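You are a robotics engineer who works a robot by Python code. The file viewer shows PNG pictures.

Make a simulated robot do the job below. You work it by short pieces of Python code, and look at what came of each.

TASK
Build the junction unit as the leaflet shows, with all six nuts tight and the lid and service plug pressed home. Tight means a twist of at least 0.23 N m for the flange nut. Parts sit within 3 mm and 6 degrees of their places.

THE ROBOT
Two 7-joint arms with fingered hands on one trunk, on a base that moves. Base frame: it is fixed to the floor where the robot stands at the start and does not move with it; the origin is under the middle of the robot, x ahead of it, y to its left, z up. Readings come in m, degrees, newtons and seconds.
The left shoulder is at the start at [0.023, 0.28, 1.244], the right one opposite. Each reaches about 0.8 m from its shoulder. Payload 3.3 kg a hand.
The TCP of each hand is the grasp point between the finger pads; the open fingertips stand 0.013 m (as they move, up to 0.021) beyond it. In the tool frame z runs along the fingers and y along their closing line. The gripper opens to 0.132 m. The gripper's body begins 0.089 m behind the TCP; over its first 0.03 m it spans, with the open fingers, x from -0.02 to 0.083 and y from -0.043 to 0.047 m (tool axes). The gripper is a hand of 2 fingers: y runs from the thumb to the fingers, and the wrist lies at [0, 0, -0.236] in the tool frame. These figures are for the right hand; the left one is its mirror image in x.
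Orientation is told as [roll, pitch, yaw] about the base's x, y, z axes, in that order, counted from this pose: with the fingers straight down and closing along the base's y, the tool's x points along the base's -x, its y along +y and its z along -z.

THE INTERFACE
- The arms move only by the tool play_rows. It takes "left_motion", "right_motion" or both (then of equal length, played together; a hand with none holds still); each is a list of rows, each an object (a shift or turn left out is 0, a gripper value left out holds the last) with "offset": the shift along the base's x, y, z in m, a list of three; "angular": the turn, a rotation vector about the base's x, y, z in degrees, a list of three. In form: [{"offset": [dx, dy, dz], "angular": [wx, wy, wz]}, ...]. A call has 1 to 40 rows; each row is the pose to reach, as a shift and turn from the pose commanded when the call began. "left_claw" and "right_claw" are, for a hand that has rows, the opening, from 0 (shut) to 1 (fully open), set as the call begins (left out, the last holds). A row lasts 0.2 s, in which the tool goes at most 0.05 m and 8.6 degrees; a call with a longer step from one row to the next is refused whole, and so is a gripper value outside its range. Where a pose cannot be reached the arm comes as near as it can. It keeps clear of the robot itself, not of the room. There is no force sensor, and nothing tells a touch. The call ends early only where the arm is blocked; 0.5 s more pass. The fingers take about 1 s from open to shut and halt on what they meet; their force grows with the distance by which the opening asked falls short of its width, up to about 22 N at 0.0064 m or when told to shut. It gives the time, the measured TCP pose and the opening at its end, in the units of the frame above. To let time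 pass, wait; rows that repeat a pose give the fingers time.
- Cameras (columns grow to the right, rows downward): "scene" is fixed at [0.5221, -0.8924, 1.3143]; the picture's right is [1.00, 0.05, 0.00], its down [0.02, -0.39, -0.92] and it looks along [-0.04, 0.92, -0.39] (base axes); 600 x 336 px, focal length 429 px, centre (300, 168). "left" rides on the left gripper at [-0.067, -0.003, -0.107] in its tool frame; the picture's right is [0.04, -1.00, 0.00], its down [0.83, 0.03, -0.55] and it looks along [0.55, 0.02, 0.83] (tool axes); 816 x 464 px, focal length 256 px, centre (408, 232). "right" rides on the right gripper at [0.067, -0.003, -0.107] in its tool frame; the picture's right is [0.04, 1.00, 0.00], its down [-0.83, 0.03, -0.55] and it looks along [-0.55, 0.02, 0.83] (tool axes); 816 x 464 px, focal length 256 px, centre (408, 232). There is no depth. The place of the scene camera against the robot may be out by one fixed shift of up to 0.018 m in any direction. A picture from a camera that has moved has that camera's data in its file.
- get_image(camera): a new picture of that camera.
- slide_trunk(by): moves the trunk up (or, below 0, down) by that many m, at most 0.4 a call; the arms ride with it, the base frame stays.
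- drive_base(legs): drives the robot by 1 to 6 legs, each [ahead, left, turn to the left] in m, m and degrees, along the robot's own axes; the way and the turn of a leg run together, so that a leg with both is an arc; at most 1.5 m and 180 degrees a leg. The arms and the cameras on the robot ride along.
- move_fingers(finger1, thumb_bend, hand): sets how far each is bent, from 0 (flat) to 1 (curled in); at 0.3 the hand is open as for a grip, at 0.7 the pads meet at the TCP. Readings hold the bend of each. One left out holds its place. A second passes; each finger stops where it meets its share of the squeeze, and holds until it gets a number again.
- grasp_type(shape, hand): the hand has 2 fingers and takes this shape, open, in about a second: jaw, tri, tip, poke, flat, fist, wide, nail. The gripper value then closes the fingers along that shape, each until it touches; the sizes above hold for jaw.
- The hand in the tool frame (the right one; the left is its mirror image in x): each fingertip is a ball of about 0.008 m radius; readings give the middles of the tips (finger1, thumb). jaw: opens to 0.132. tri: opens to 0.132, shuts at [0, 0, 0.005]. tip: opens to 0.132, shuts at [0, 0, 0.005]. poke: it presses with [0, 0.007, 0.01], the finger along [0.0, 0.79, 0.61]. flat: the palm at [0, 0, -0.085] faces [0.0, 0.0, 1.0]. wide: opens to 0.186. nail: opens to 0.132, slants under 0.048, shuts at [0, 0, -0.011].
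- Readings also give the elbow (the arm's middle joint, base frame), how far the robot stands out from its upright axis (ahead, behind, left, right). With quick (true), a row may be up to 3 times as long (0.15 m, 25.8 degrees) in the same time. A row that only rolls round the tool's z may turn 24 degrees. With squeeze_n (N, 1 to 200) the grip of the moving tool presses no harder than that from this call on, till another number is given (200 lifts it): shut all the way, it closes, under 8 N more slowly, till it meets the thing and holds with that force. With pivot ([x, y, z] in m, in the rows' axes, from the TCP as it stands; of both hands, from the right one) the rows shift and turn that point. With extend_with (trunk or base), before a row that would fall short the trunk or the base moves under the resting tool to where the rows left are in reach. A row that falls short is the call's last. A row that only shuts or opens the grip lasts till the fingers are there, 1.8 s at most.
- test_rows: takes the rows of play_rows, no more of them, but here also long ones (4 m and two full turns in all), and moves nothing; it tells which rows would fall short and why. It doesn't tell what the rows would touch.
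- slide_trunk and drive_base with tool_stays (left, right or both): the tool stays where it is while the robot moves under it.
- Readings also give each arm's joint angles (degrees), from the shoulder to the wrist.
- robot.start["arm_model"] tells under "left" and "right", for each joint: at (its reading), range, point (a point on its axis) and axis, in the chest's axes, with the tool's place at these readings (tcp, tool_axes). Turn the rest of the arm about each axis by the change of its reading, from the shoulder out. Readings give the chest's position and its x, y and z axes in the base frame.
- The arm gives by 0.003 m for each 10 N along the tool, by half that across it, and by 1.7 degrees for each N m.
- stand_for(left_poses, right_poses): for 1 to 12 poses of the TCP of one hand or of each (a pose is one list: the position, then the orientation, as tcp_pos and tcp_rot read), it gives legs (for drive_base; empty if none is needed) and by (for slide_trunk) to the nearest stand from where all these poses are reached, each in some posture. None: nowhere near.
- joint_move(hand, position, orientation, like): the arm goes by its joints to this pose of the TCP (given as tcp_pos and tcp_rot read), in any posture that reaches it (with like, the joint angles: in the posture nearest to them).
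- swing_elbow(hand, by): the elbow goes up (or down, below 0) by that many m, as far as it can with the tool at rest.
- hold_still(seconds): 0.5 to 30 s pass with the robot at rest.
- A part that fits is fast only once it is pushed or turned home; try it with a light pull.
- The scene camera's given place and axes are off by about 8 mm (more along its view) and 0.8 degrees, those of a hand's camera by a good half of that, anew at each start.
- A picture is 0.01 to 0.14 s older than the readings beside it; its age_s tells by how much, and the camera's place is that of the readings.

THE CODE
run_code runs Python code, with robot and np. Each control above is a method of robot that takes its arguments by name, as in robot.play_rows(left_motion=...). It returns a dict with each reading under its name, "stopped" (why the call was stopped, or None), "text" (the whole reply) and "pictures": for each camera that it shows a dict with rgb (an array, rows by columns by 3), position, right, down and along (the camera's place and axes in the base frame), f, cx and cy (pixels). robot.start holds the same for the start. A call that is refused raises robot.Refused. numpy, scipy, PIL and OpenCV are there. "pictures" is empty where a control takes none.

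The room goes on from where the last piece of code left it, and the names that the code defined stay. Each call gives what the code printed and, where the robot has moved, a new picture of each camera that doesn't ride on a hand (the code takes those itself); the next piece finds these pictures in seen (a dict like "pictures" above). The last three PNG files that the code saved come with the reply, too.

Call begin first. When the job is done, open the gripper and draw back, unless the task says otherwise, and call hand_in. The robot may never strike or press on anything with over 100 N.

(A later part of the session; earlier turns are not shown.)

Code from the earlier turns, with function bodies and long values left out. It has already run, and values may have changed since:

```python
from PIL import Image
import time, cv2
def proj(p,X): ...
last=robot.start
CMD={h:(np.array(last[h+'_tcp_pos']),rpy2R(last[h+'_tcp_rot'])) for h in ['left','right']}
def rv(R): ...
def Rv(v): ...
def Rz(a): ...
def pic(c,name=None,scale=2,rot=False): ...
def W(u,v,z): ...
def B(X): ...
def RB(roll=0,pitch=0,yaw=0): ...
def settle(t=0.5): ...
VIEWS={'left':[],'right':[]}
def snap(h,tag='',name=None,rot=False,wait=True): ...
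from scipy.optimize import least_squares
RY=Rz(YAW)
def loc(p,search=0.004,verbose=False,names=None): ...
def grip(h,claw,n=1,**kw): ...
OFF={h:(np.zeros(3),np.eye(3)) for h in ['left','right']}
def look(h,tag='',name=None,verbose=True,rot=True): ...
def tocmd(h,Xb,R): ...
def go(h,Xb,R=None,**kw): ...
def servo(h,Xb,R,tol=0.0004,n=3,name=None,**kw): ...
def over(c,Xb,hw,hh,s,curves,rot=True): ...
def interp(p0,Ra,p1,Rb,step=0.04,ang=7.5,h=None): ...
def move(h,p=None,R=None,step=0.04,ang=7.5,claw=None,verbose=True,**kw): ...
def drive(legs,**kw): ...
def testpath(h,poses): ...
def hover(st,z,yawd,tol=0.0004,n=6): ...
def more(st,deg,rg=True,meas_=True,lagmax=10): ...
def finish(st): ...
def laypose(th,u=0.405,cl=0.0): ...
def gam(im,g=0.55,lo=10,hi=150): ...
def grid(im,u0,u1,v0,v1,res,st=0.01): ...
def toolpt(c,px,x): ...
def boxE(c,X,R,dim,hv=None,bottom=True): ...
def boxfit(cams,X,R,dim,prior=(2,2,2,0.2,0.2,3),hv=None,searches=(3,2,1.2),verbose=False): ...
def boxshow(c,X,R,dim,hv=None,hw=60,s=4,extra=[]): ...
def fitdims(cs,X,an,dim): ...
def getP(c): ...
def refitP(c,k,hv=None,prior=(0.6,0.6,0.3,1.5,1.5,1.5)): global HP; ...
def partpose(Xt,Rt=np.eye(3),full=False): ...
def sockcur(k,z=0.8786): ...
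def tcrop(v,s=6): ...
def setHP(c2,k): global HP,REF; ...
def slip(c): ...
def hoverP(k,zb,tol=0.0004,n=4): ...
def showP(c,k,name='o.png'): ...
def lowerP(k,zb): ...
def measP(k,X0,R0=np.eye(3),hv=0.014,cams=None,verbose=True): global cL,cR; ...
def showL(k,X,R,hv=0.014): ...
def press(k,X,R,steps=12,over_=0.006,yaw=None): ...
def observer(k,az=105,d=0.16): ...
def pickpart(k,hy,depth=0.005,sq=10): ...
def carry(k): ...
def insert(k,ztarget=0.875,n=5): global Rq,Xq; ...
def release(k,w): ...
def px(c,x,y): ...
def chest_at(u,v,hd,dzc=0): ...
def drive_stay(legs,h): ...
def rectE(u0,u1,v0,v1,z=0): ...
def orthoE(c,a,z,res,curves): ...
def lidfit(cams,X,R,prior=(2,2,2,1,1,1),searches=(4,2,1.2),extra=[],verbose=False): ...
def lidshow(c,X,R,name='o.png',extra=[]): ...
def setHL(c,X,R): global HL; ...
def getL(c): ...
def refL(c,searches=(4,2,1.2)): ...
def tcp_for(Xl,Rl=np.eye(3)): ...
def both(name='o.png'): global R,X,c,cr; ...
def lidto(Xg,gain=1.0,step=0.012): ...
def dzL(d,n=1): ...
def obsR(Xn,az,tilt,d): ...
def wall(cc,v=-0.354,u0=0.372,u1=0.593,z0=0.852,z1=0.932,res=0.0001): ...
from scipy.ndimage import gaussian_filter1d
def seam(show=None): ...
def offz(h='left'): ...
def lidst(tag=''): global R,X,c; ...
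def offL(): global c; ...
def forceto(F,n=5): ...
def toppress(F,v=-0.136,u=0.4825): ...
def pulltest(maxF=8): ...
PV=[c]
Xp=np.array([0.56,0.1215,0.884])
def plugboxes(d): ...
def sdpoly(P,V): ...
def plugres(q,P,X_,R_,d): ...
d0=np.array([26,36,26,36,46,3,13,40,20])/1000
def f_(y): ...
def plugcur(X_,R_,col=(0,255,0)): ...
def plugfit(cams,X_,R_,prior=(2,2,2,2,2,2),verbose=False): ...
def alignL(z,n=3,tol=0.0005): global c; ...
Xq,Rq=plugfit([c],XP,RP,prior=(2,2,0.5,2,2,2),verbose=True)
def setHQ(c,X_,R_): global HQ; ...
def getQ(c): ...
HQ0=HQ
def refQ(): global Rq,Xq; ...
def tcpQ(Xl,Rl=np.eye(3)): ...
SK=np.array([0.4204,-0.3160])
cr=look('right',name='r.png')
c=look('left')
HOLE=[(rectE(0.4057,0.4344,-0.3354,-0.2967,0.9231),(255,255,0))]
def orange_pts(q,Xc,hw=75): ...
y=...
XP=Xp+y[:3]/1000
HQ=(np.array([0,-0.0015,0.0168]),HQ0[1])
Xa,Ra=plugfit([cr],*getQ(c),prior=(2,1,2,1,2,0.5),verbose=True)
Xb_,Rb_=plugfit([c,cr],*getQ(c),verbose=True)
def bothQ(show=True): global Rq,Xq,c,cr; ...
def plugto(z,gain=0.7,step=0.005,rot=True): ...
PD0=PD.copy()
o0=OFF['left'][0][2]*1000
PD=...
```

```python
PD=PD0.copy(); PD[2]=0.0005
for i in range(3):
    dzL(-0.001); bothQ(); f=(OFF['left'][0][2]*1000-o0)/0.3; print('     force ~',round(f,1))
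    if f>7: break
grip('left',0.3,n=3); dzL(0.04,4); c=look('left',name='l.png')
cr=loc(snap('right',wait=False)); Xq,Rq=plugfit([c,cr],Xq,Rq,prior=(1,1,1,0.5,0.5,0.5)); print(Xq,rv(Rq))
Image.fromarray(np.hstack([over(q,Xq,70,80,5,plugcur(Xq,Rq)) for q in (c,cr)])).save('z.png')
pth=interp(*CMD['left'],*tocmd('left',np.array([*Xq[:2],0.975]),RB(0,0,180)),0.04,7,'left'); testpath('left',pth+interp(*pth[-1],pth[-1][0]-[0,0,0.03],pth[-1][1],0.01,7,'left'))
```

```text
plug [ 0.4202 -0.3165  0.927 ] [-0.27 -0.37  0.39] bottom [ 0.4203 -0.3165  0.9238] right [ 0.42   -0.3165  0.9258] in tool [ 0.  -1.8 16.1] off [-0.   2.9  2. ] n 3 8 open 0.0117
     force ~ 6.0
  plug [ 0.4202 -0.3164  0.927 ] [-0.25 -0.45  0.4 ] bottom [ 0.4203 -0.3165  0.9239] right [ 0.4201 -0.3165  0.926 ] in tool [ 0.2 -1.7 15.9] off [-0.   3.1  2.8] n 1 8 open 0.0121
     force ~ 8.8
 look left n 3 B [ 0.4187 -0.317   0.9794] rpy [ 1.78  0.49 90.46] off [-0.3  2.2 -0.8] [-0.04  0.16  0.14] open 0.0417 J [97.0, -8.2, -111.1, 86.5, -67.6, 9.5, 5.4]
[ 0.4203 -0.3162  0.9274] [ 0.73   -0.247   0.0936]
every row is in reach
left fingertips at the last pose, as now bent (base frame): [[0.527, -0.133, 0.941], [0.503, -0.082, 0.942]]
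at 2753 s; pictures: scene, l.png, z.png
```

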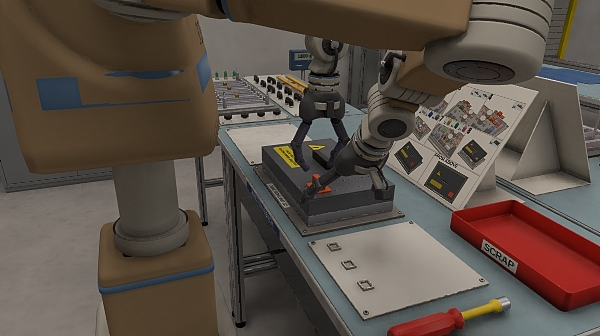

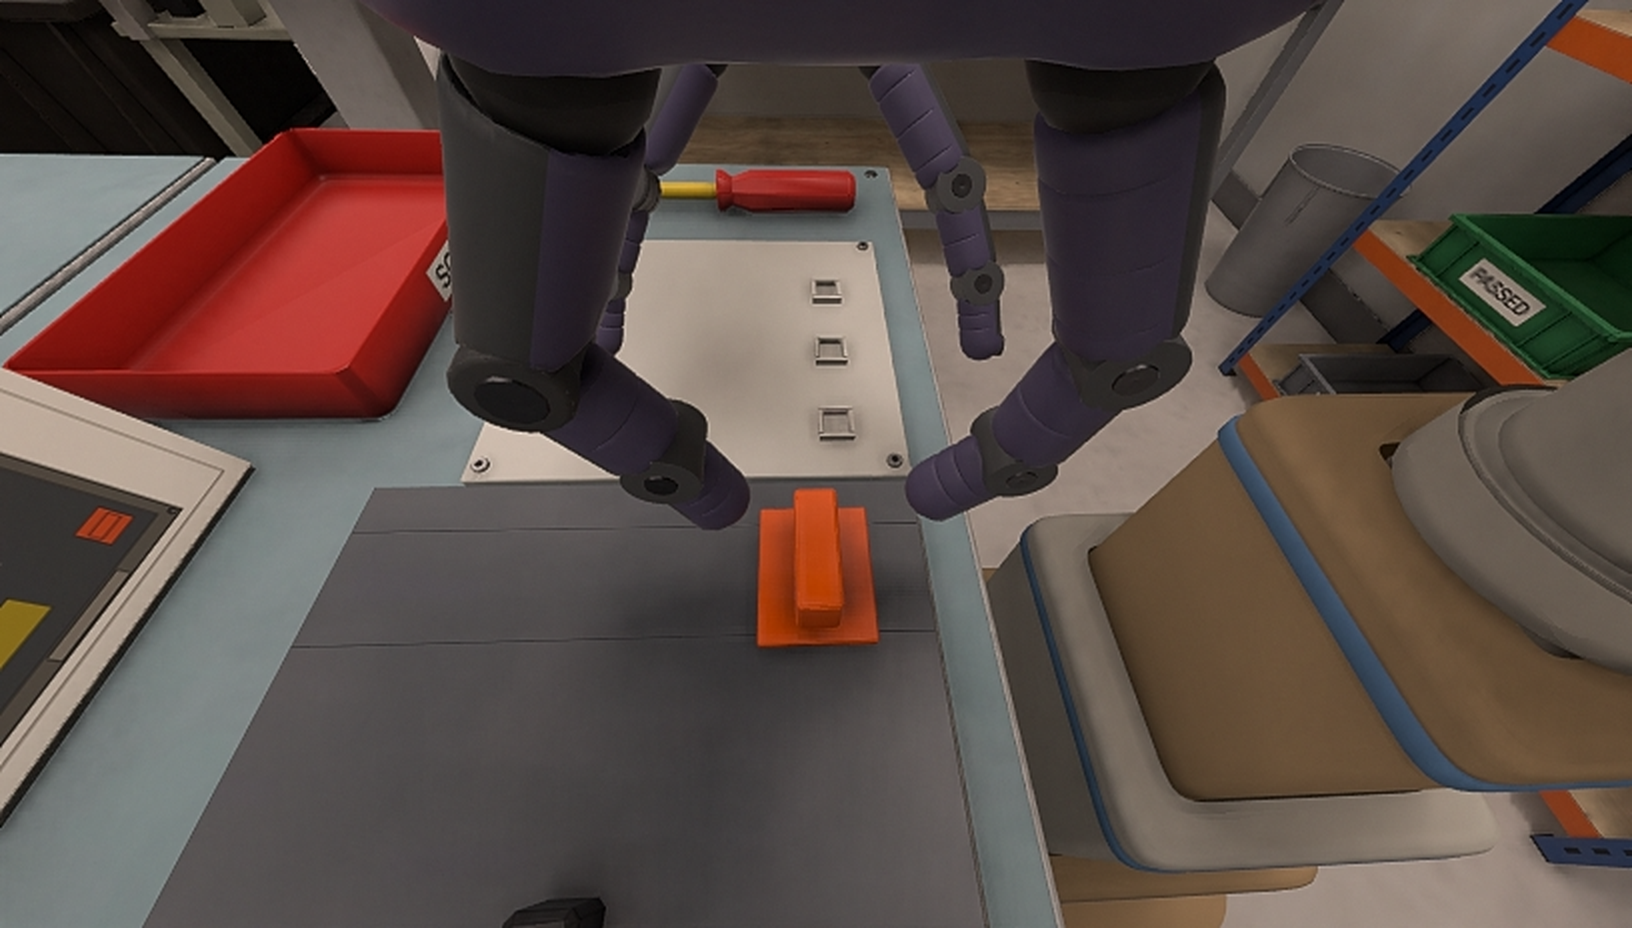

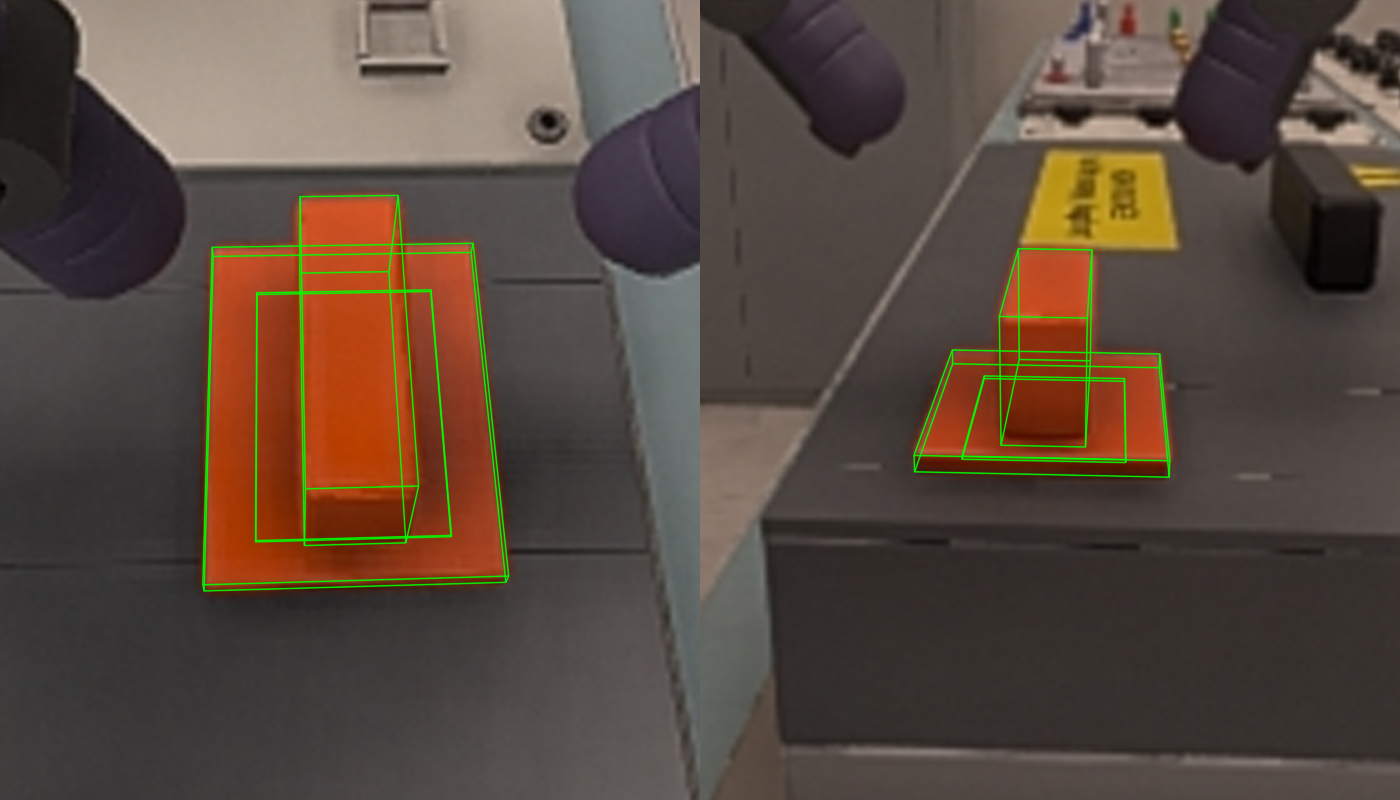

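```python
p,R_=obsR([0.425,-0.395,0.912],-90,48,0); testpath('right',interp(*CMD['right'],*tocmd('right',p,R_),0.02,5,'right'))
go('right',p,R_,step=0.02); cr=look('right')
go('left',np.array([0.4203,-0.3163,0.978]),RB(0,0,180),claw=0.0,squeeze_n=200)
c=servo('left',np.array([0.4203,-0.3163,0.9655]),RB(0,0,180),n=3,tol=0.0008,step=0.006,name='l.png')
def plugz():
    q=dict(cr); q['rgb']=snap('right',wait=False)['rgb']
    im,us,zs=wall(q,v=-0.340,u0=0.385,u1=0.455,z0=0.905,z1=0.965)
    a=(im[...,0]*0.9-im[...,1]).astype(float); pr=a[:,((us>0.403)&(us<0.4065))|((us>0.434)&(us<0.4375))].mean(1)
    m=(zs>0.918)&(zs<0.936); w_=np.clip(pr[m],0,None); w_=np.where(w_>0.3*w_.max(),w_,0)
    g=im.astype(float).mean(2)[:,(us>0.441)&(us<0.453)].mean(1); mm=(zs>0.916)&(zs<0.9225); seamz=zs[mm][np.argmin(gaussian_filter1d(g,2)[mm])]
    return ((w_*zs[m]).sum()/w_.sum()-seamz)*1000,im
z,im=plugz(); print(z); Image.fromarray(np.clip(im*1.5,0,255).astype(np.uint8)).save('z.png'); pic('right','r.png',2,rot=True);
```

```text
every row is in reach
right fingertips at the last pose, as now bent (base frame): [[0.484, -0.208, 0.909], [0.619, -0.145, 0.91]]
 look right n 2 B [ 0.4246 -0.3955  0.912 ] rpy [ -0.5  -48.02  90.47] off [ 1.1  0.5 -1. ] [ 0.16 -0.02  0.01] open 0.1321 J [68.9, 36.3, -111.4, 97.6, -17.9, 6.5, -37.2]
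 look left n 5 B [ 0.4216 -0.3156  0.9667] rpy [  0.02   0.04 179.91] off [1.  2.9 0.5] [-0.06  0.12  0.05] open 0.0 J [88.3, -7.2, -103.6, 83.2, -76.4, -0.7, 90.3]
 look left n 5 B [ 0.4211 -0.3161  0.9652] rpy [ -0.03   0.08 179.91] off [1.8 3.2 0.1] [-0.03  0.04 -0.05] open 0.0 J [88.5, -7.6, -105.1, 83.1, -75.0, -0.2, 90.6]
 look left n 5 B [ 0.4199 -0.3161  0.9658] rpy [  0.01   0.01 179.9 ] off [1.4 3.3 0.4] [-0.04  0.02 -0.15] open 0.0 J [89.7, -7.7, -106.4, 84.1, -73.6, 0.8, 91.8]
7.993272082819414
at 2761 s; pictures: scene, l.png, z.png, r.png
```

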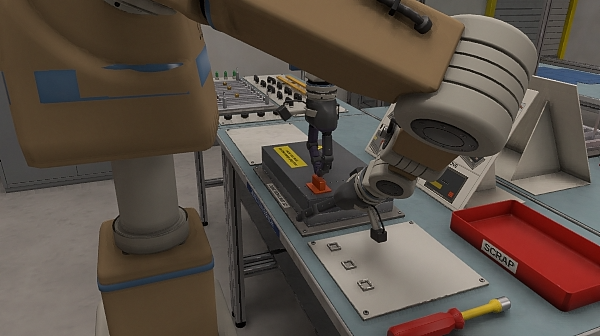

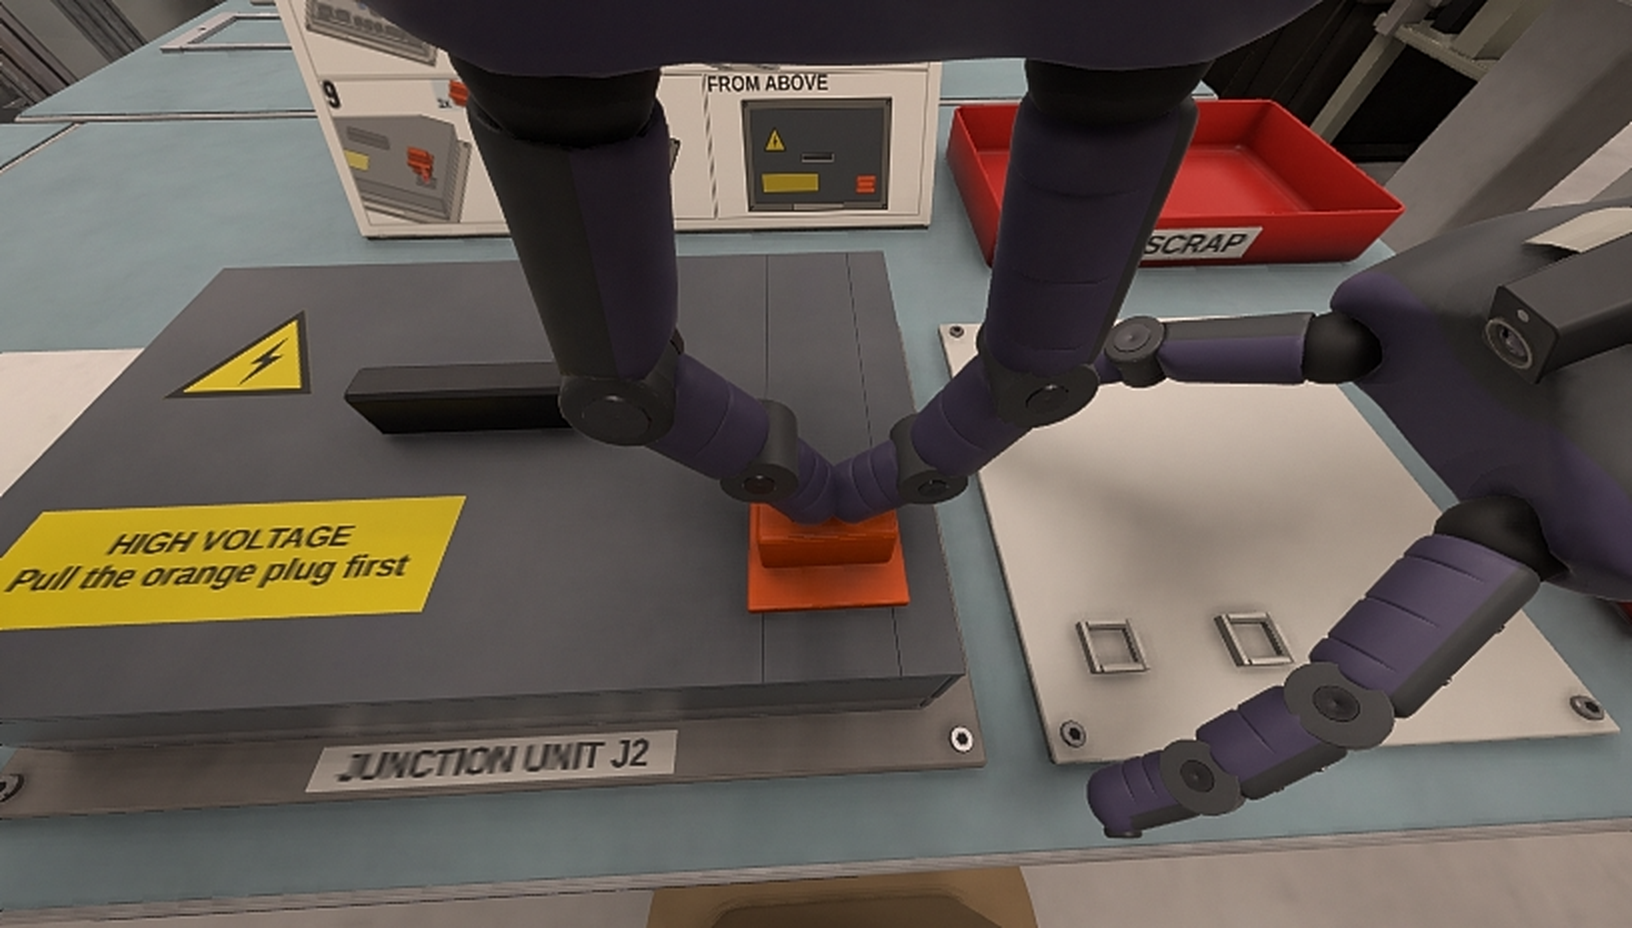

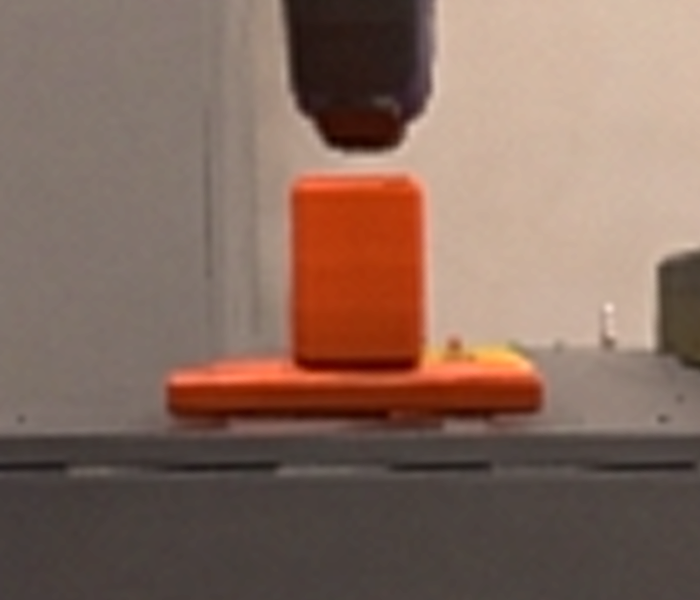

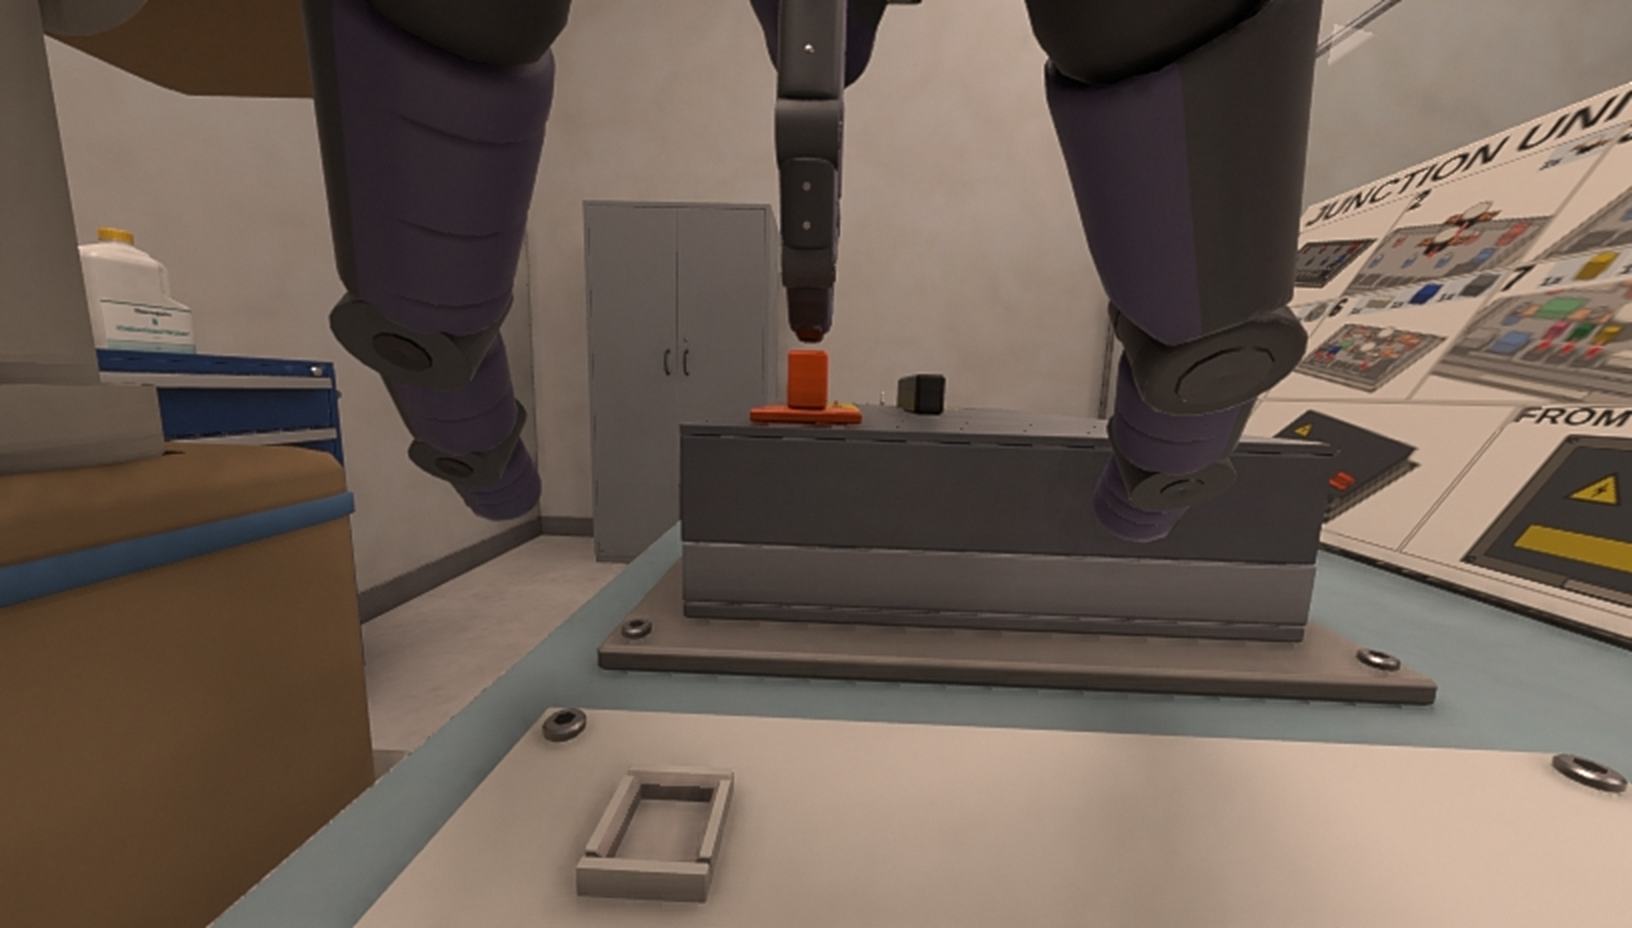

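```python
o0=OFF['left'][0][2]*1000; ims=[plugz()[1]]
dzL(-0.003,2)
for i in range(14):
    dzL(-0.0015); f=(offL()-o0)/0.3; z,im=plugz(); print('press',round(f,1),'hand',B(c['true'][0]),'plug',round(z,2),'open',last['left_opening'])
    if f>33: break
ims.append(im); dzL(0.978-CMD['left'][0][2],8); c=look('left',name='l.png'); z,im=plugz(); print(z); ims.append(im)
Image.fromarray(np.clip(np.hstack([a[100:,50:650] for a in ims])*1.5,0,255).astype(np.uint8)).save('z.png')
```

```text
press -0.8 hand [ 0.4186 -0.3171  0.961 ] plug 7.85 open 0.0
press 3.0 hand [ 0.4193 -0.3171  0.9607] plug 7.86 open 0.0
press 7.7 hand [ 0.4193 -0.3171  0.9606] plug 7.87 open 0.0
press 12.2 hand [ 0.4194 -0.3172  0.9604] plug 7.92 open 0.0
press 17.0 hand [ 0.4194 -0.3171  0.9604] plug 7.98 open 0.0
press 21.8 hand [ 0.4193 -0.3171  0.9603] plug 7.99 open 0.0
press 25.6 hand [ 0.4192 -0.3171  0.9599] plug 7.99 open 0.0
press 30.4 hand [ 0.4192 -0.3172  0.9599] plug 8.0 open 0.0
press 35.0 hand [ 0.4193 -0.3172  0.9597] plug 7.96 open 0.0
 look left n 6 B [ 0.4199 -0.317   0.9781] rpy [  0.03   0.1  179.91] off [1.4 2.5 0.1] [-0.06 -0.06 -0.14] open 0.0 J [93.2, -7.8, -107.1, 86.0, -72.7, 3.8, 93.8]
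8.011783519305649
at 2773 s; pictures: scene, l.png, z.png
```

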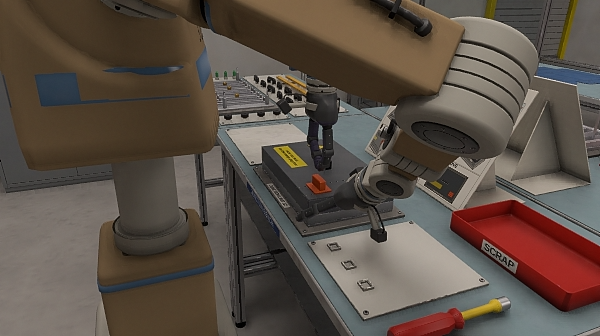

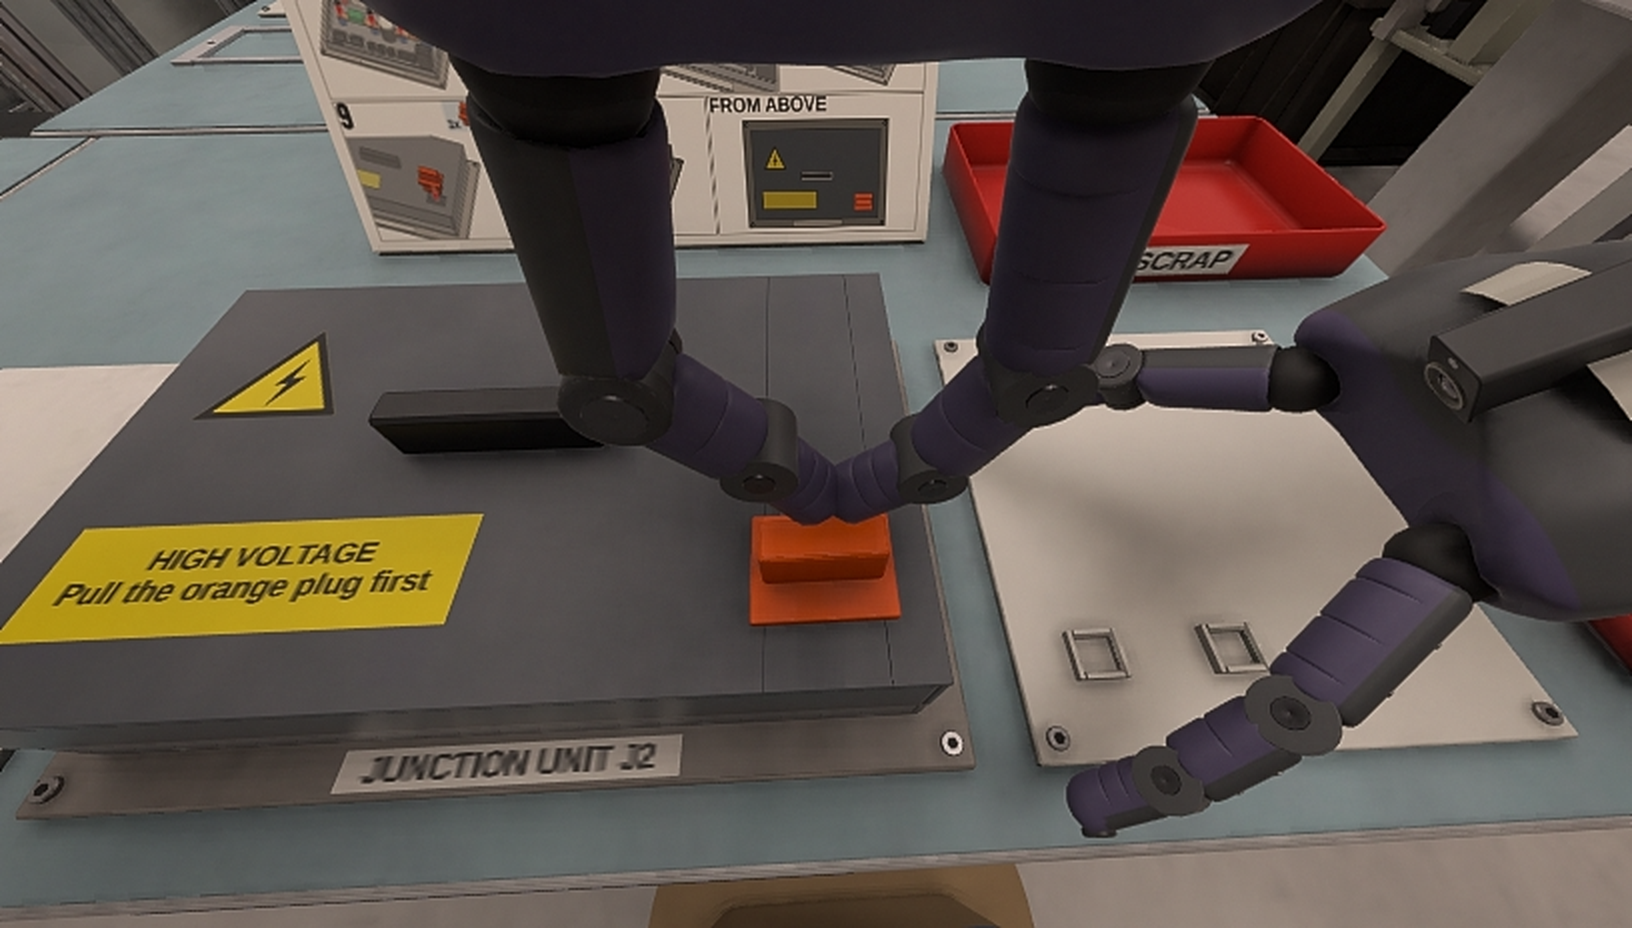

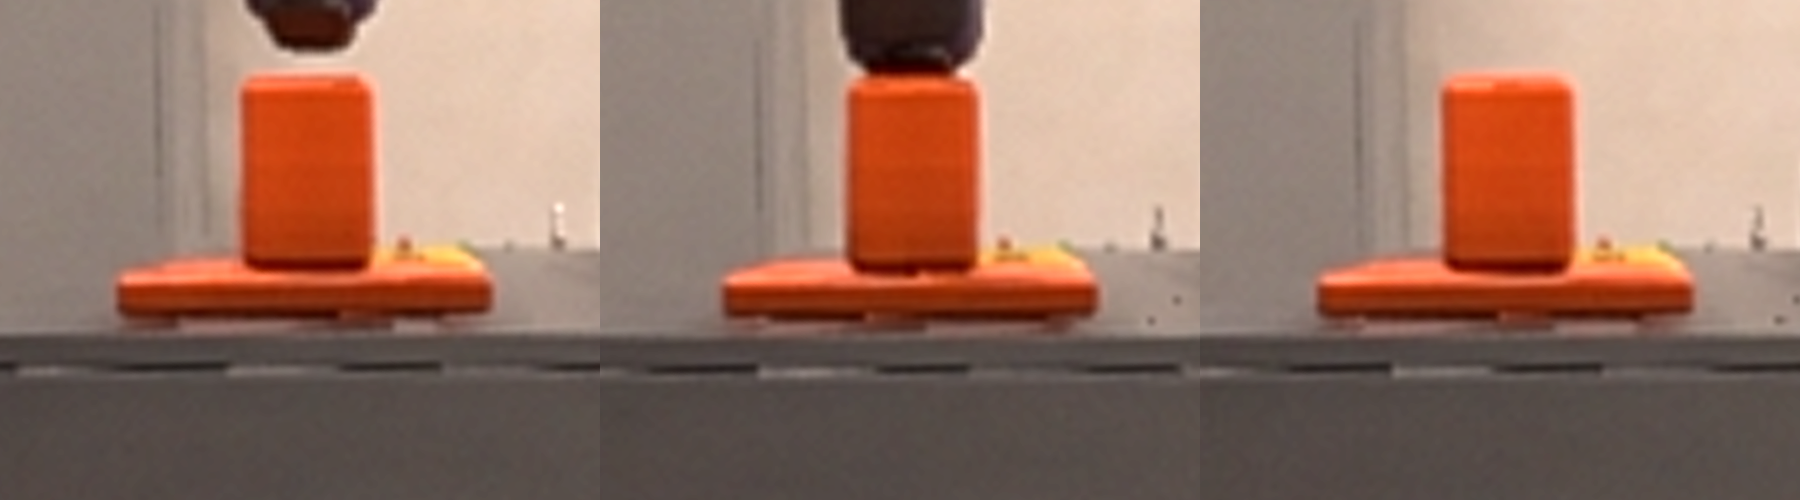

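```python
go('left',np.array([0.4195,-0.3163,0.978]),RB(0,0,90),claw=0.3); look('left',verbose=False)
c=servo('left',np.array([0.4195,-0.3163,0.9445]),RB(0,0,90),n=3,tol=0.0007,step=0.01,name='l.png'); o0=OFF['left'][0][2]*1000
grip('left',0.0,n=2,squeeze_n=7); settle(1.0); grip('left',0.0,n=2,squeeze_n=16); o1=offL(); z0=c['true'][0][2]; zp,_=plugz(); print('zero',round(o0,1),round(o1,1),zp,last['left_opening']); k=0
for i in range(5):
    dzL(0.0007); k+=1; f=-(offL()-o0)/0.3; z,im=plugz(); print('pull',round(f,1),'hand rose',round((c['true'][0][2]-z0)*1000,1),'plug',round(z,2),'open',last['left_opening'])
    if z>zp+0.6 or f>5.5: break
Image.fromarray(np.clip(im*1.5,0,255).astype(np.uint8)).save('z.png')
dzL(-0.0007*k-0.0005,2); print(offL()-o0,plugz()[0])
```

```text
look left n 3 B [ 0.4199 -0.3167  0.9448] rpy [ 0.03  0.25 90.05] off [0.6 2.6 0.2] [ 0.    0.14 -0.04] open 0.0397 J [97.6, -12.4, -123.1, 86.2, -55.4, 9.1, 9.3]
zero 0.2 -0.3 7.8514844961492525 0.0098
pull 3.5 hand rose 0.1 plug 7.87 open 0.0098
pull 4.7 hand rose 0.4 plug 7.92 open 0.0098
pull 7.4 hand rose 0.3 plug 7.88 open 0.0098
-0.14468122043553855 7.812888969008669
at 2786 s; pictures: scene, l.png, z.png
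```

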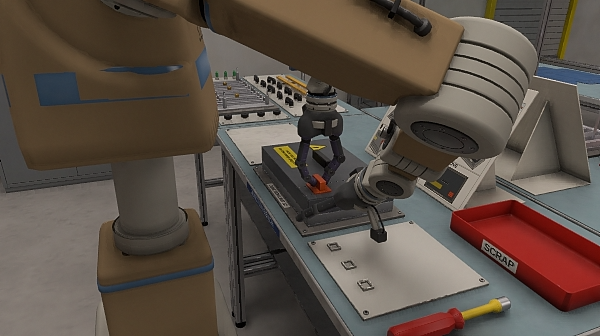

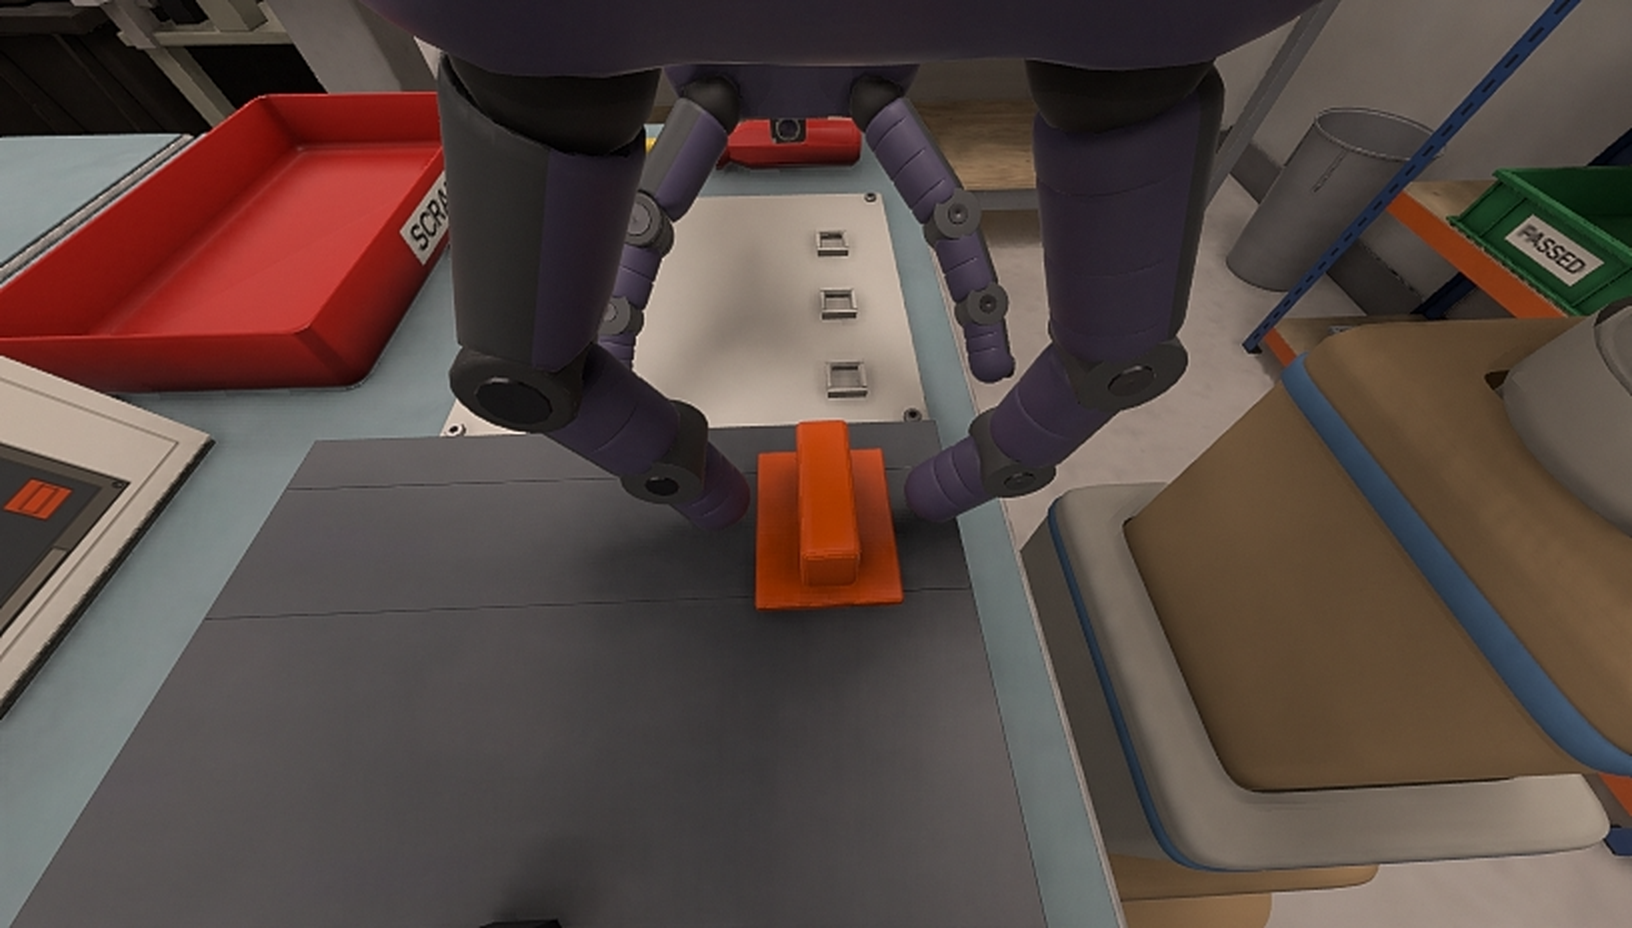

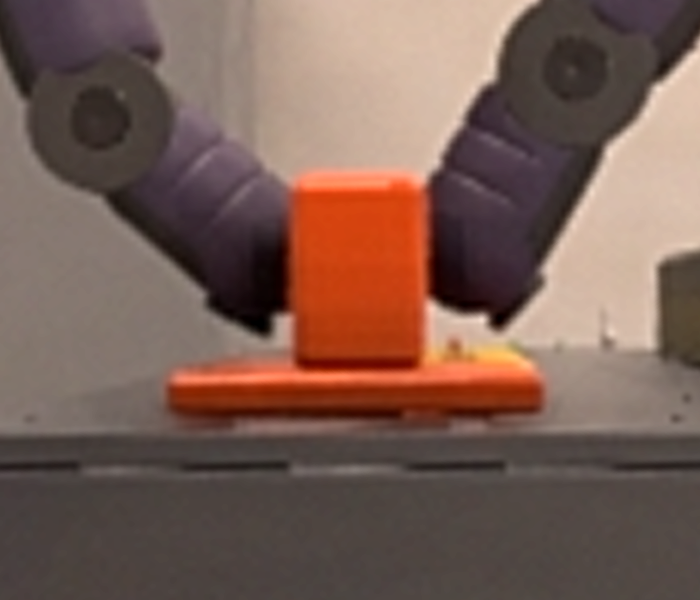

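```python
grip('left',0.3,n=3); dzL(0.05,4); z,im=plugz(); print('plug',z)
imw,_,_=wall(dict(cr,rgb=snap('right',wait=False)['rgb']),z1=0.952); Image.fromarray(np.clip(imw*1.6,0,255).astype(np.uint8)).resize((1768,800),Image.LANCZOS).save('z.png')
look('left',verbose=False); go('left',np.array([0.43,-0.20,1.06]),RB(0,0,90),claw=1.0,squeeze_n=200); go('left',np.array([0.45,0.0,1.08]),RB(0,0,90)); c=look('left',name='l.png')
p,R_=obsR([0.425,-0.395,0.912],-90,48,0)
go('right',p+[0,-0.04,0.06],R_,step=0.02); go('right',np.array([0.44,-0.47,1.06]),RB(0,0,90)); cr=look('right',name='r.png')
XL,RL=lidfit([c,cr],np.array([0.482,-0.194,0.9231]),np.eye(3),prior=(1,1,0.5,0.2,0.2,0.3),searches=(3,2,1.2),verbose=True); print('lid',XL,rv(RL))
Xq,Rq=plugfit([c,cr],Xq,np.eye(3),prior=(1,1,0.5,0.3,0.3,1)); print('plug',Xq,rv(Rq))
```

```text
plug 7.883496386996702
 look left n 9 B [ 0.4487 -0.002   1.0799] rpy [-0.15  0.14 89.99] off [-0.4  2.4  0.5] [-0.11 -0.07 -0.04] open 0.1319 J [123.4, 45.1, -127.3, 112.6, -69.5, 16.0, -27.3]
 look right n 9 B [ 0.4393 -0.4709  1.0599] rpy [ 0.08 -0.08 89.85] off [ 0.4 -0.5 -1. ] [ 0.24  0.06 -0.15] open 0.1321 J [109.3, 13.8, -109.6, 106.9, -70.3, 13.3, 2.6]
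 edgefit dx [-0.42 -0.04  0.07  0.06 -0.2   0.08] n 1425 / 1532 med 0.2
lid [ 0.4816 -0.194   0.9232] [ 0.0648 -0.2005  0.0825]
plug [ 0.4205 -0.3162  0.9281] [ 0.0601 -0.0148  0.1253]
at 2798 s; pictures: scene, z.png, l.png, r.png
```

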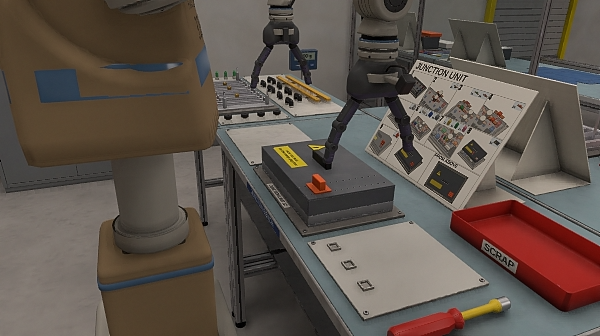

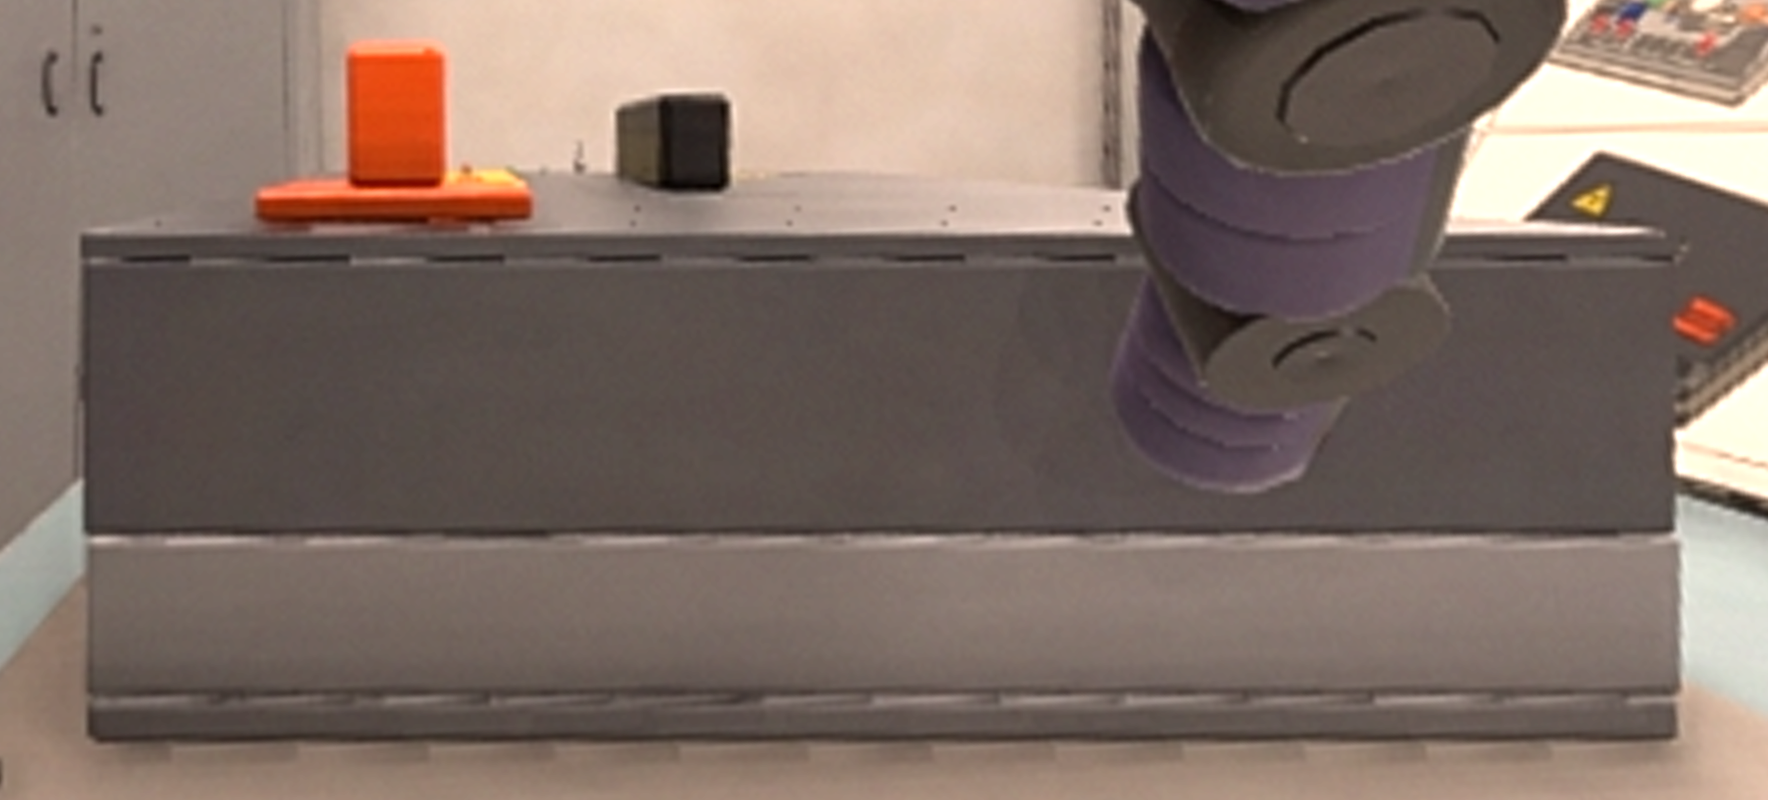

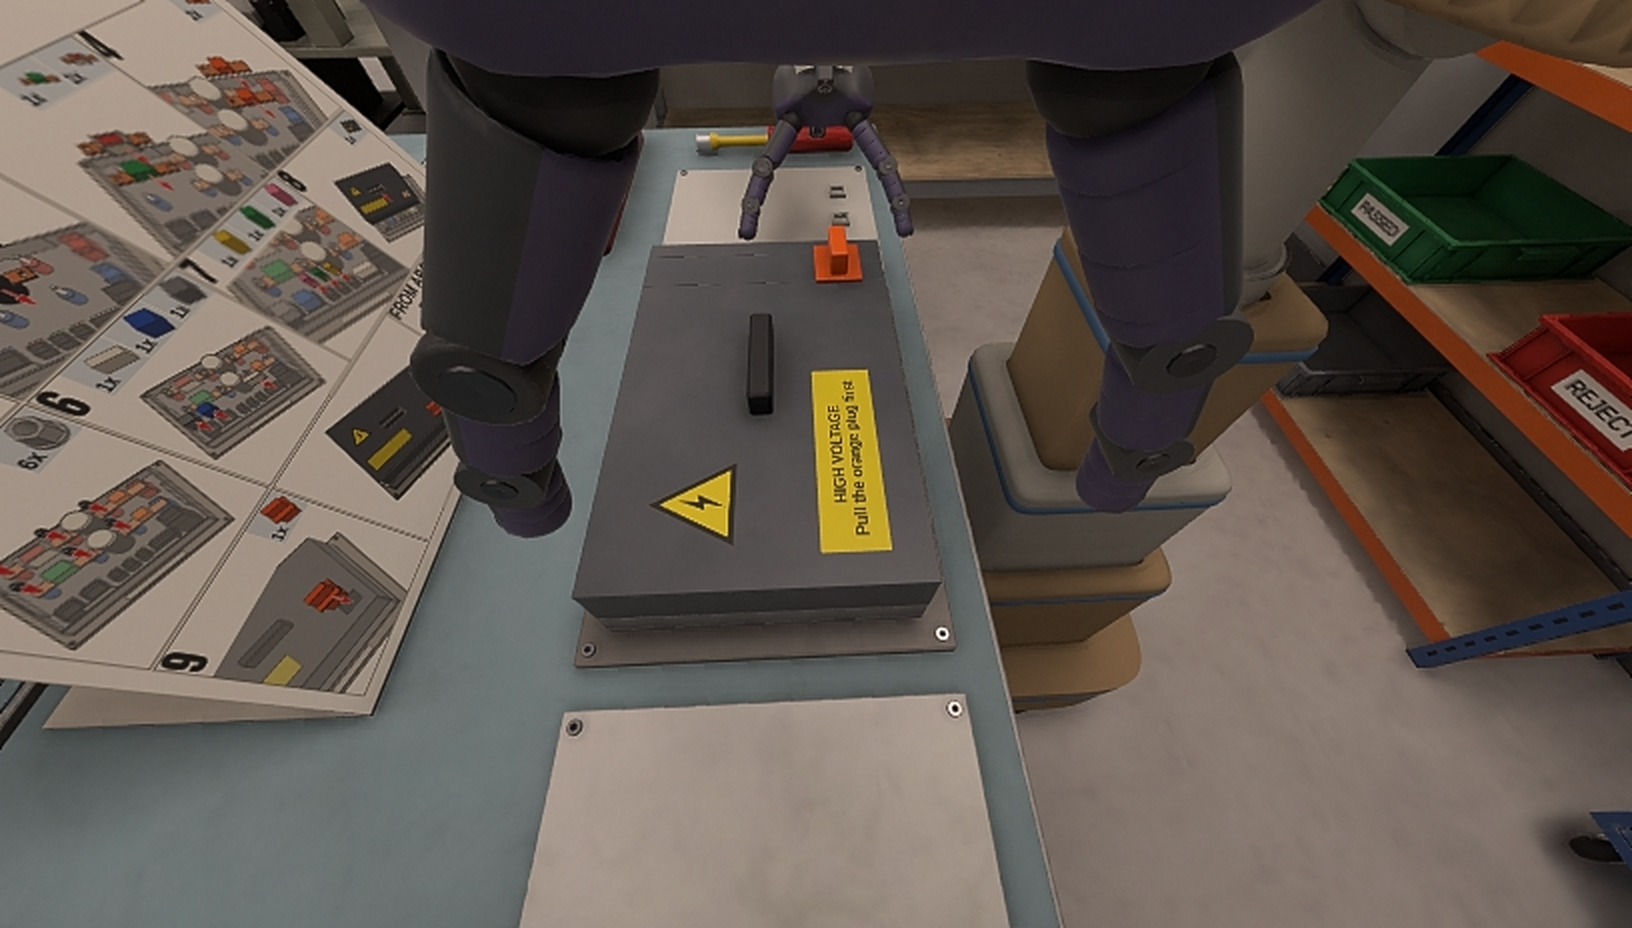

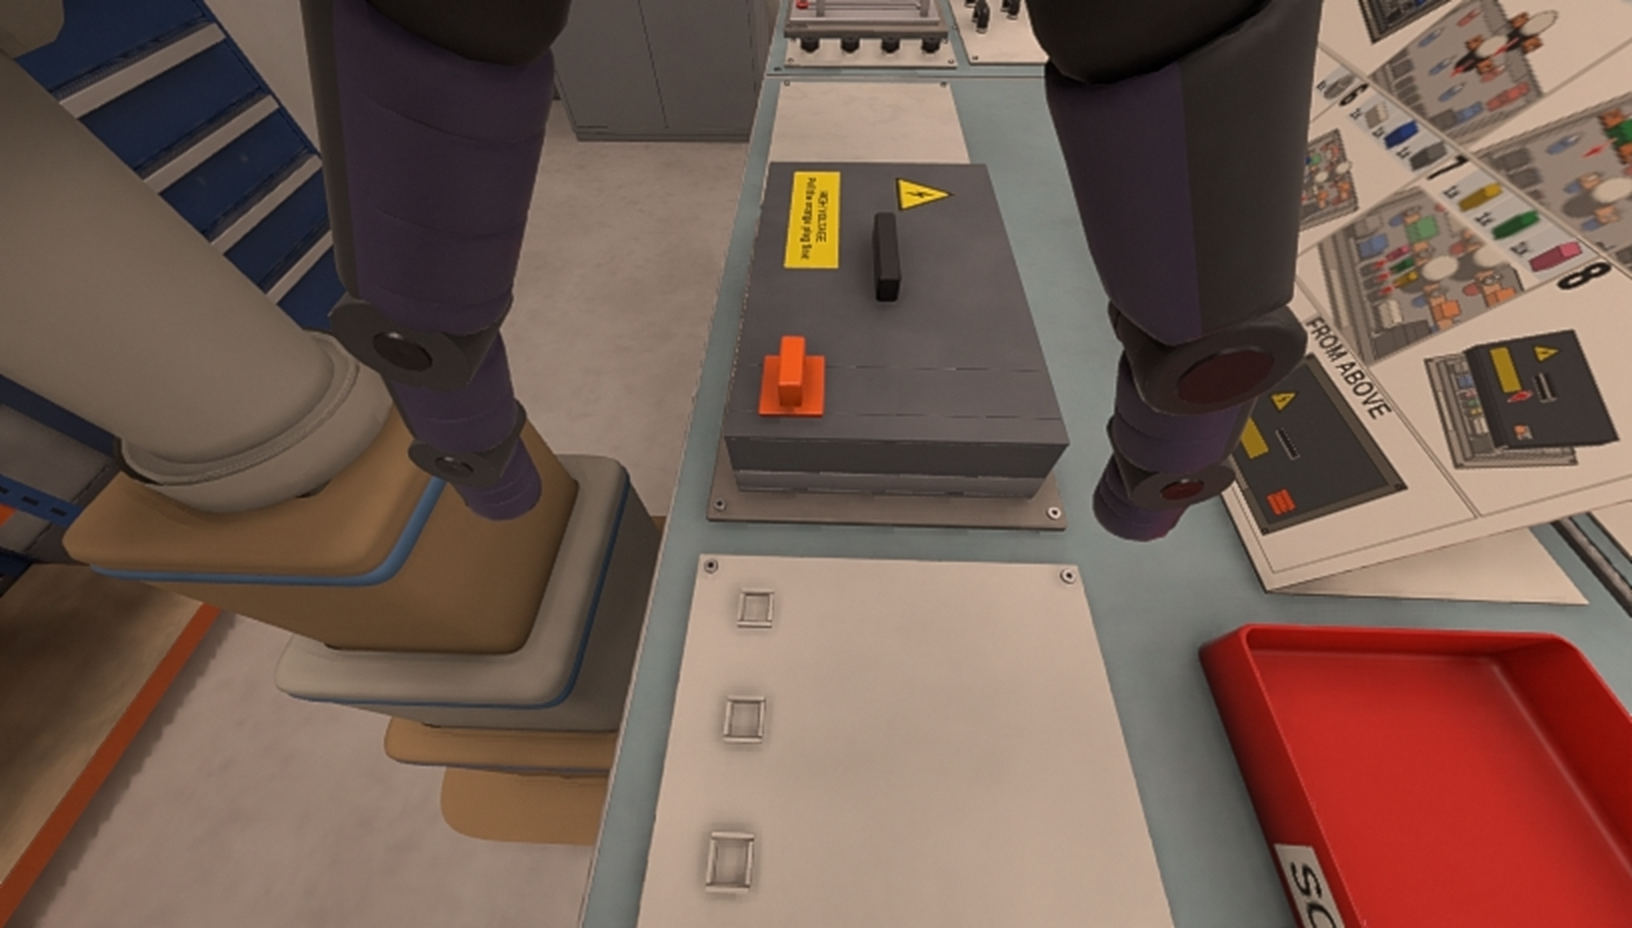

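```python
drive([[-0.15,0,0]]); settle(2.0)
c=look('left'); cr=look('right'); pic('scene','s.png',2); print(last['left_opening'],last['right_opening'])
```

```text
drive None base [-0.0675 -0.3393] 25.2
 look left n 5 B [ 0.2953 -0.0015  1.0794] rpy [-0.14  0.2  89.98] off [ 0.1 -0.1  0.3] [-0.   -0.04 -0.02] open 0.1319 J [123.0, 45.2, -127.4, 112.7, -69.3, 15.6, -27.3]
 look right n 5 B [ 0.2856 -0.4711  1.0596] rpy [ 0.01 -0.06 89.79] off [ 0.2 -0.2  0.1] [-0.04  0.01 -0.01] open 0.1321 J [109.3, 13.8, -109.6, 106.9, -70.3, 13.3, 2.6]
0.1319 0.1321
at 2803 s; pictures: scene, s.png
```

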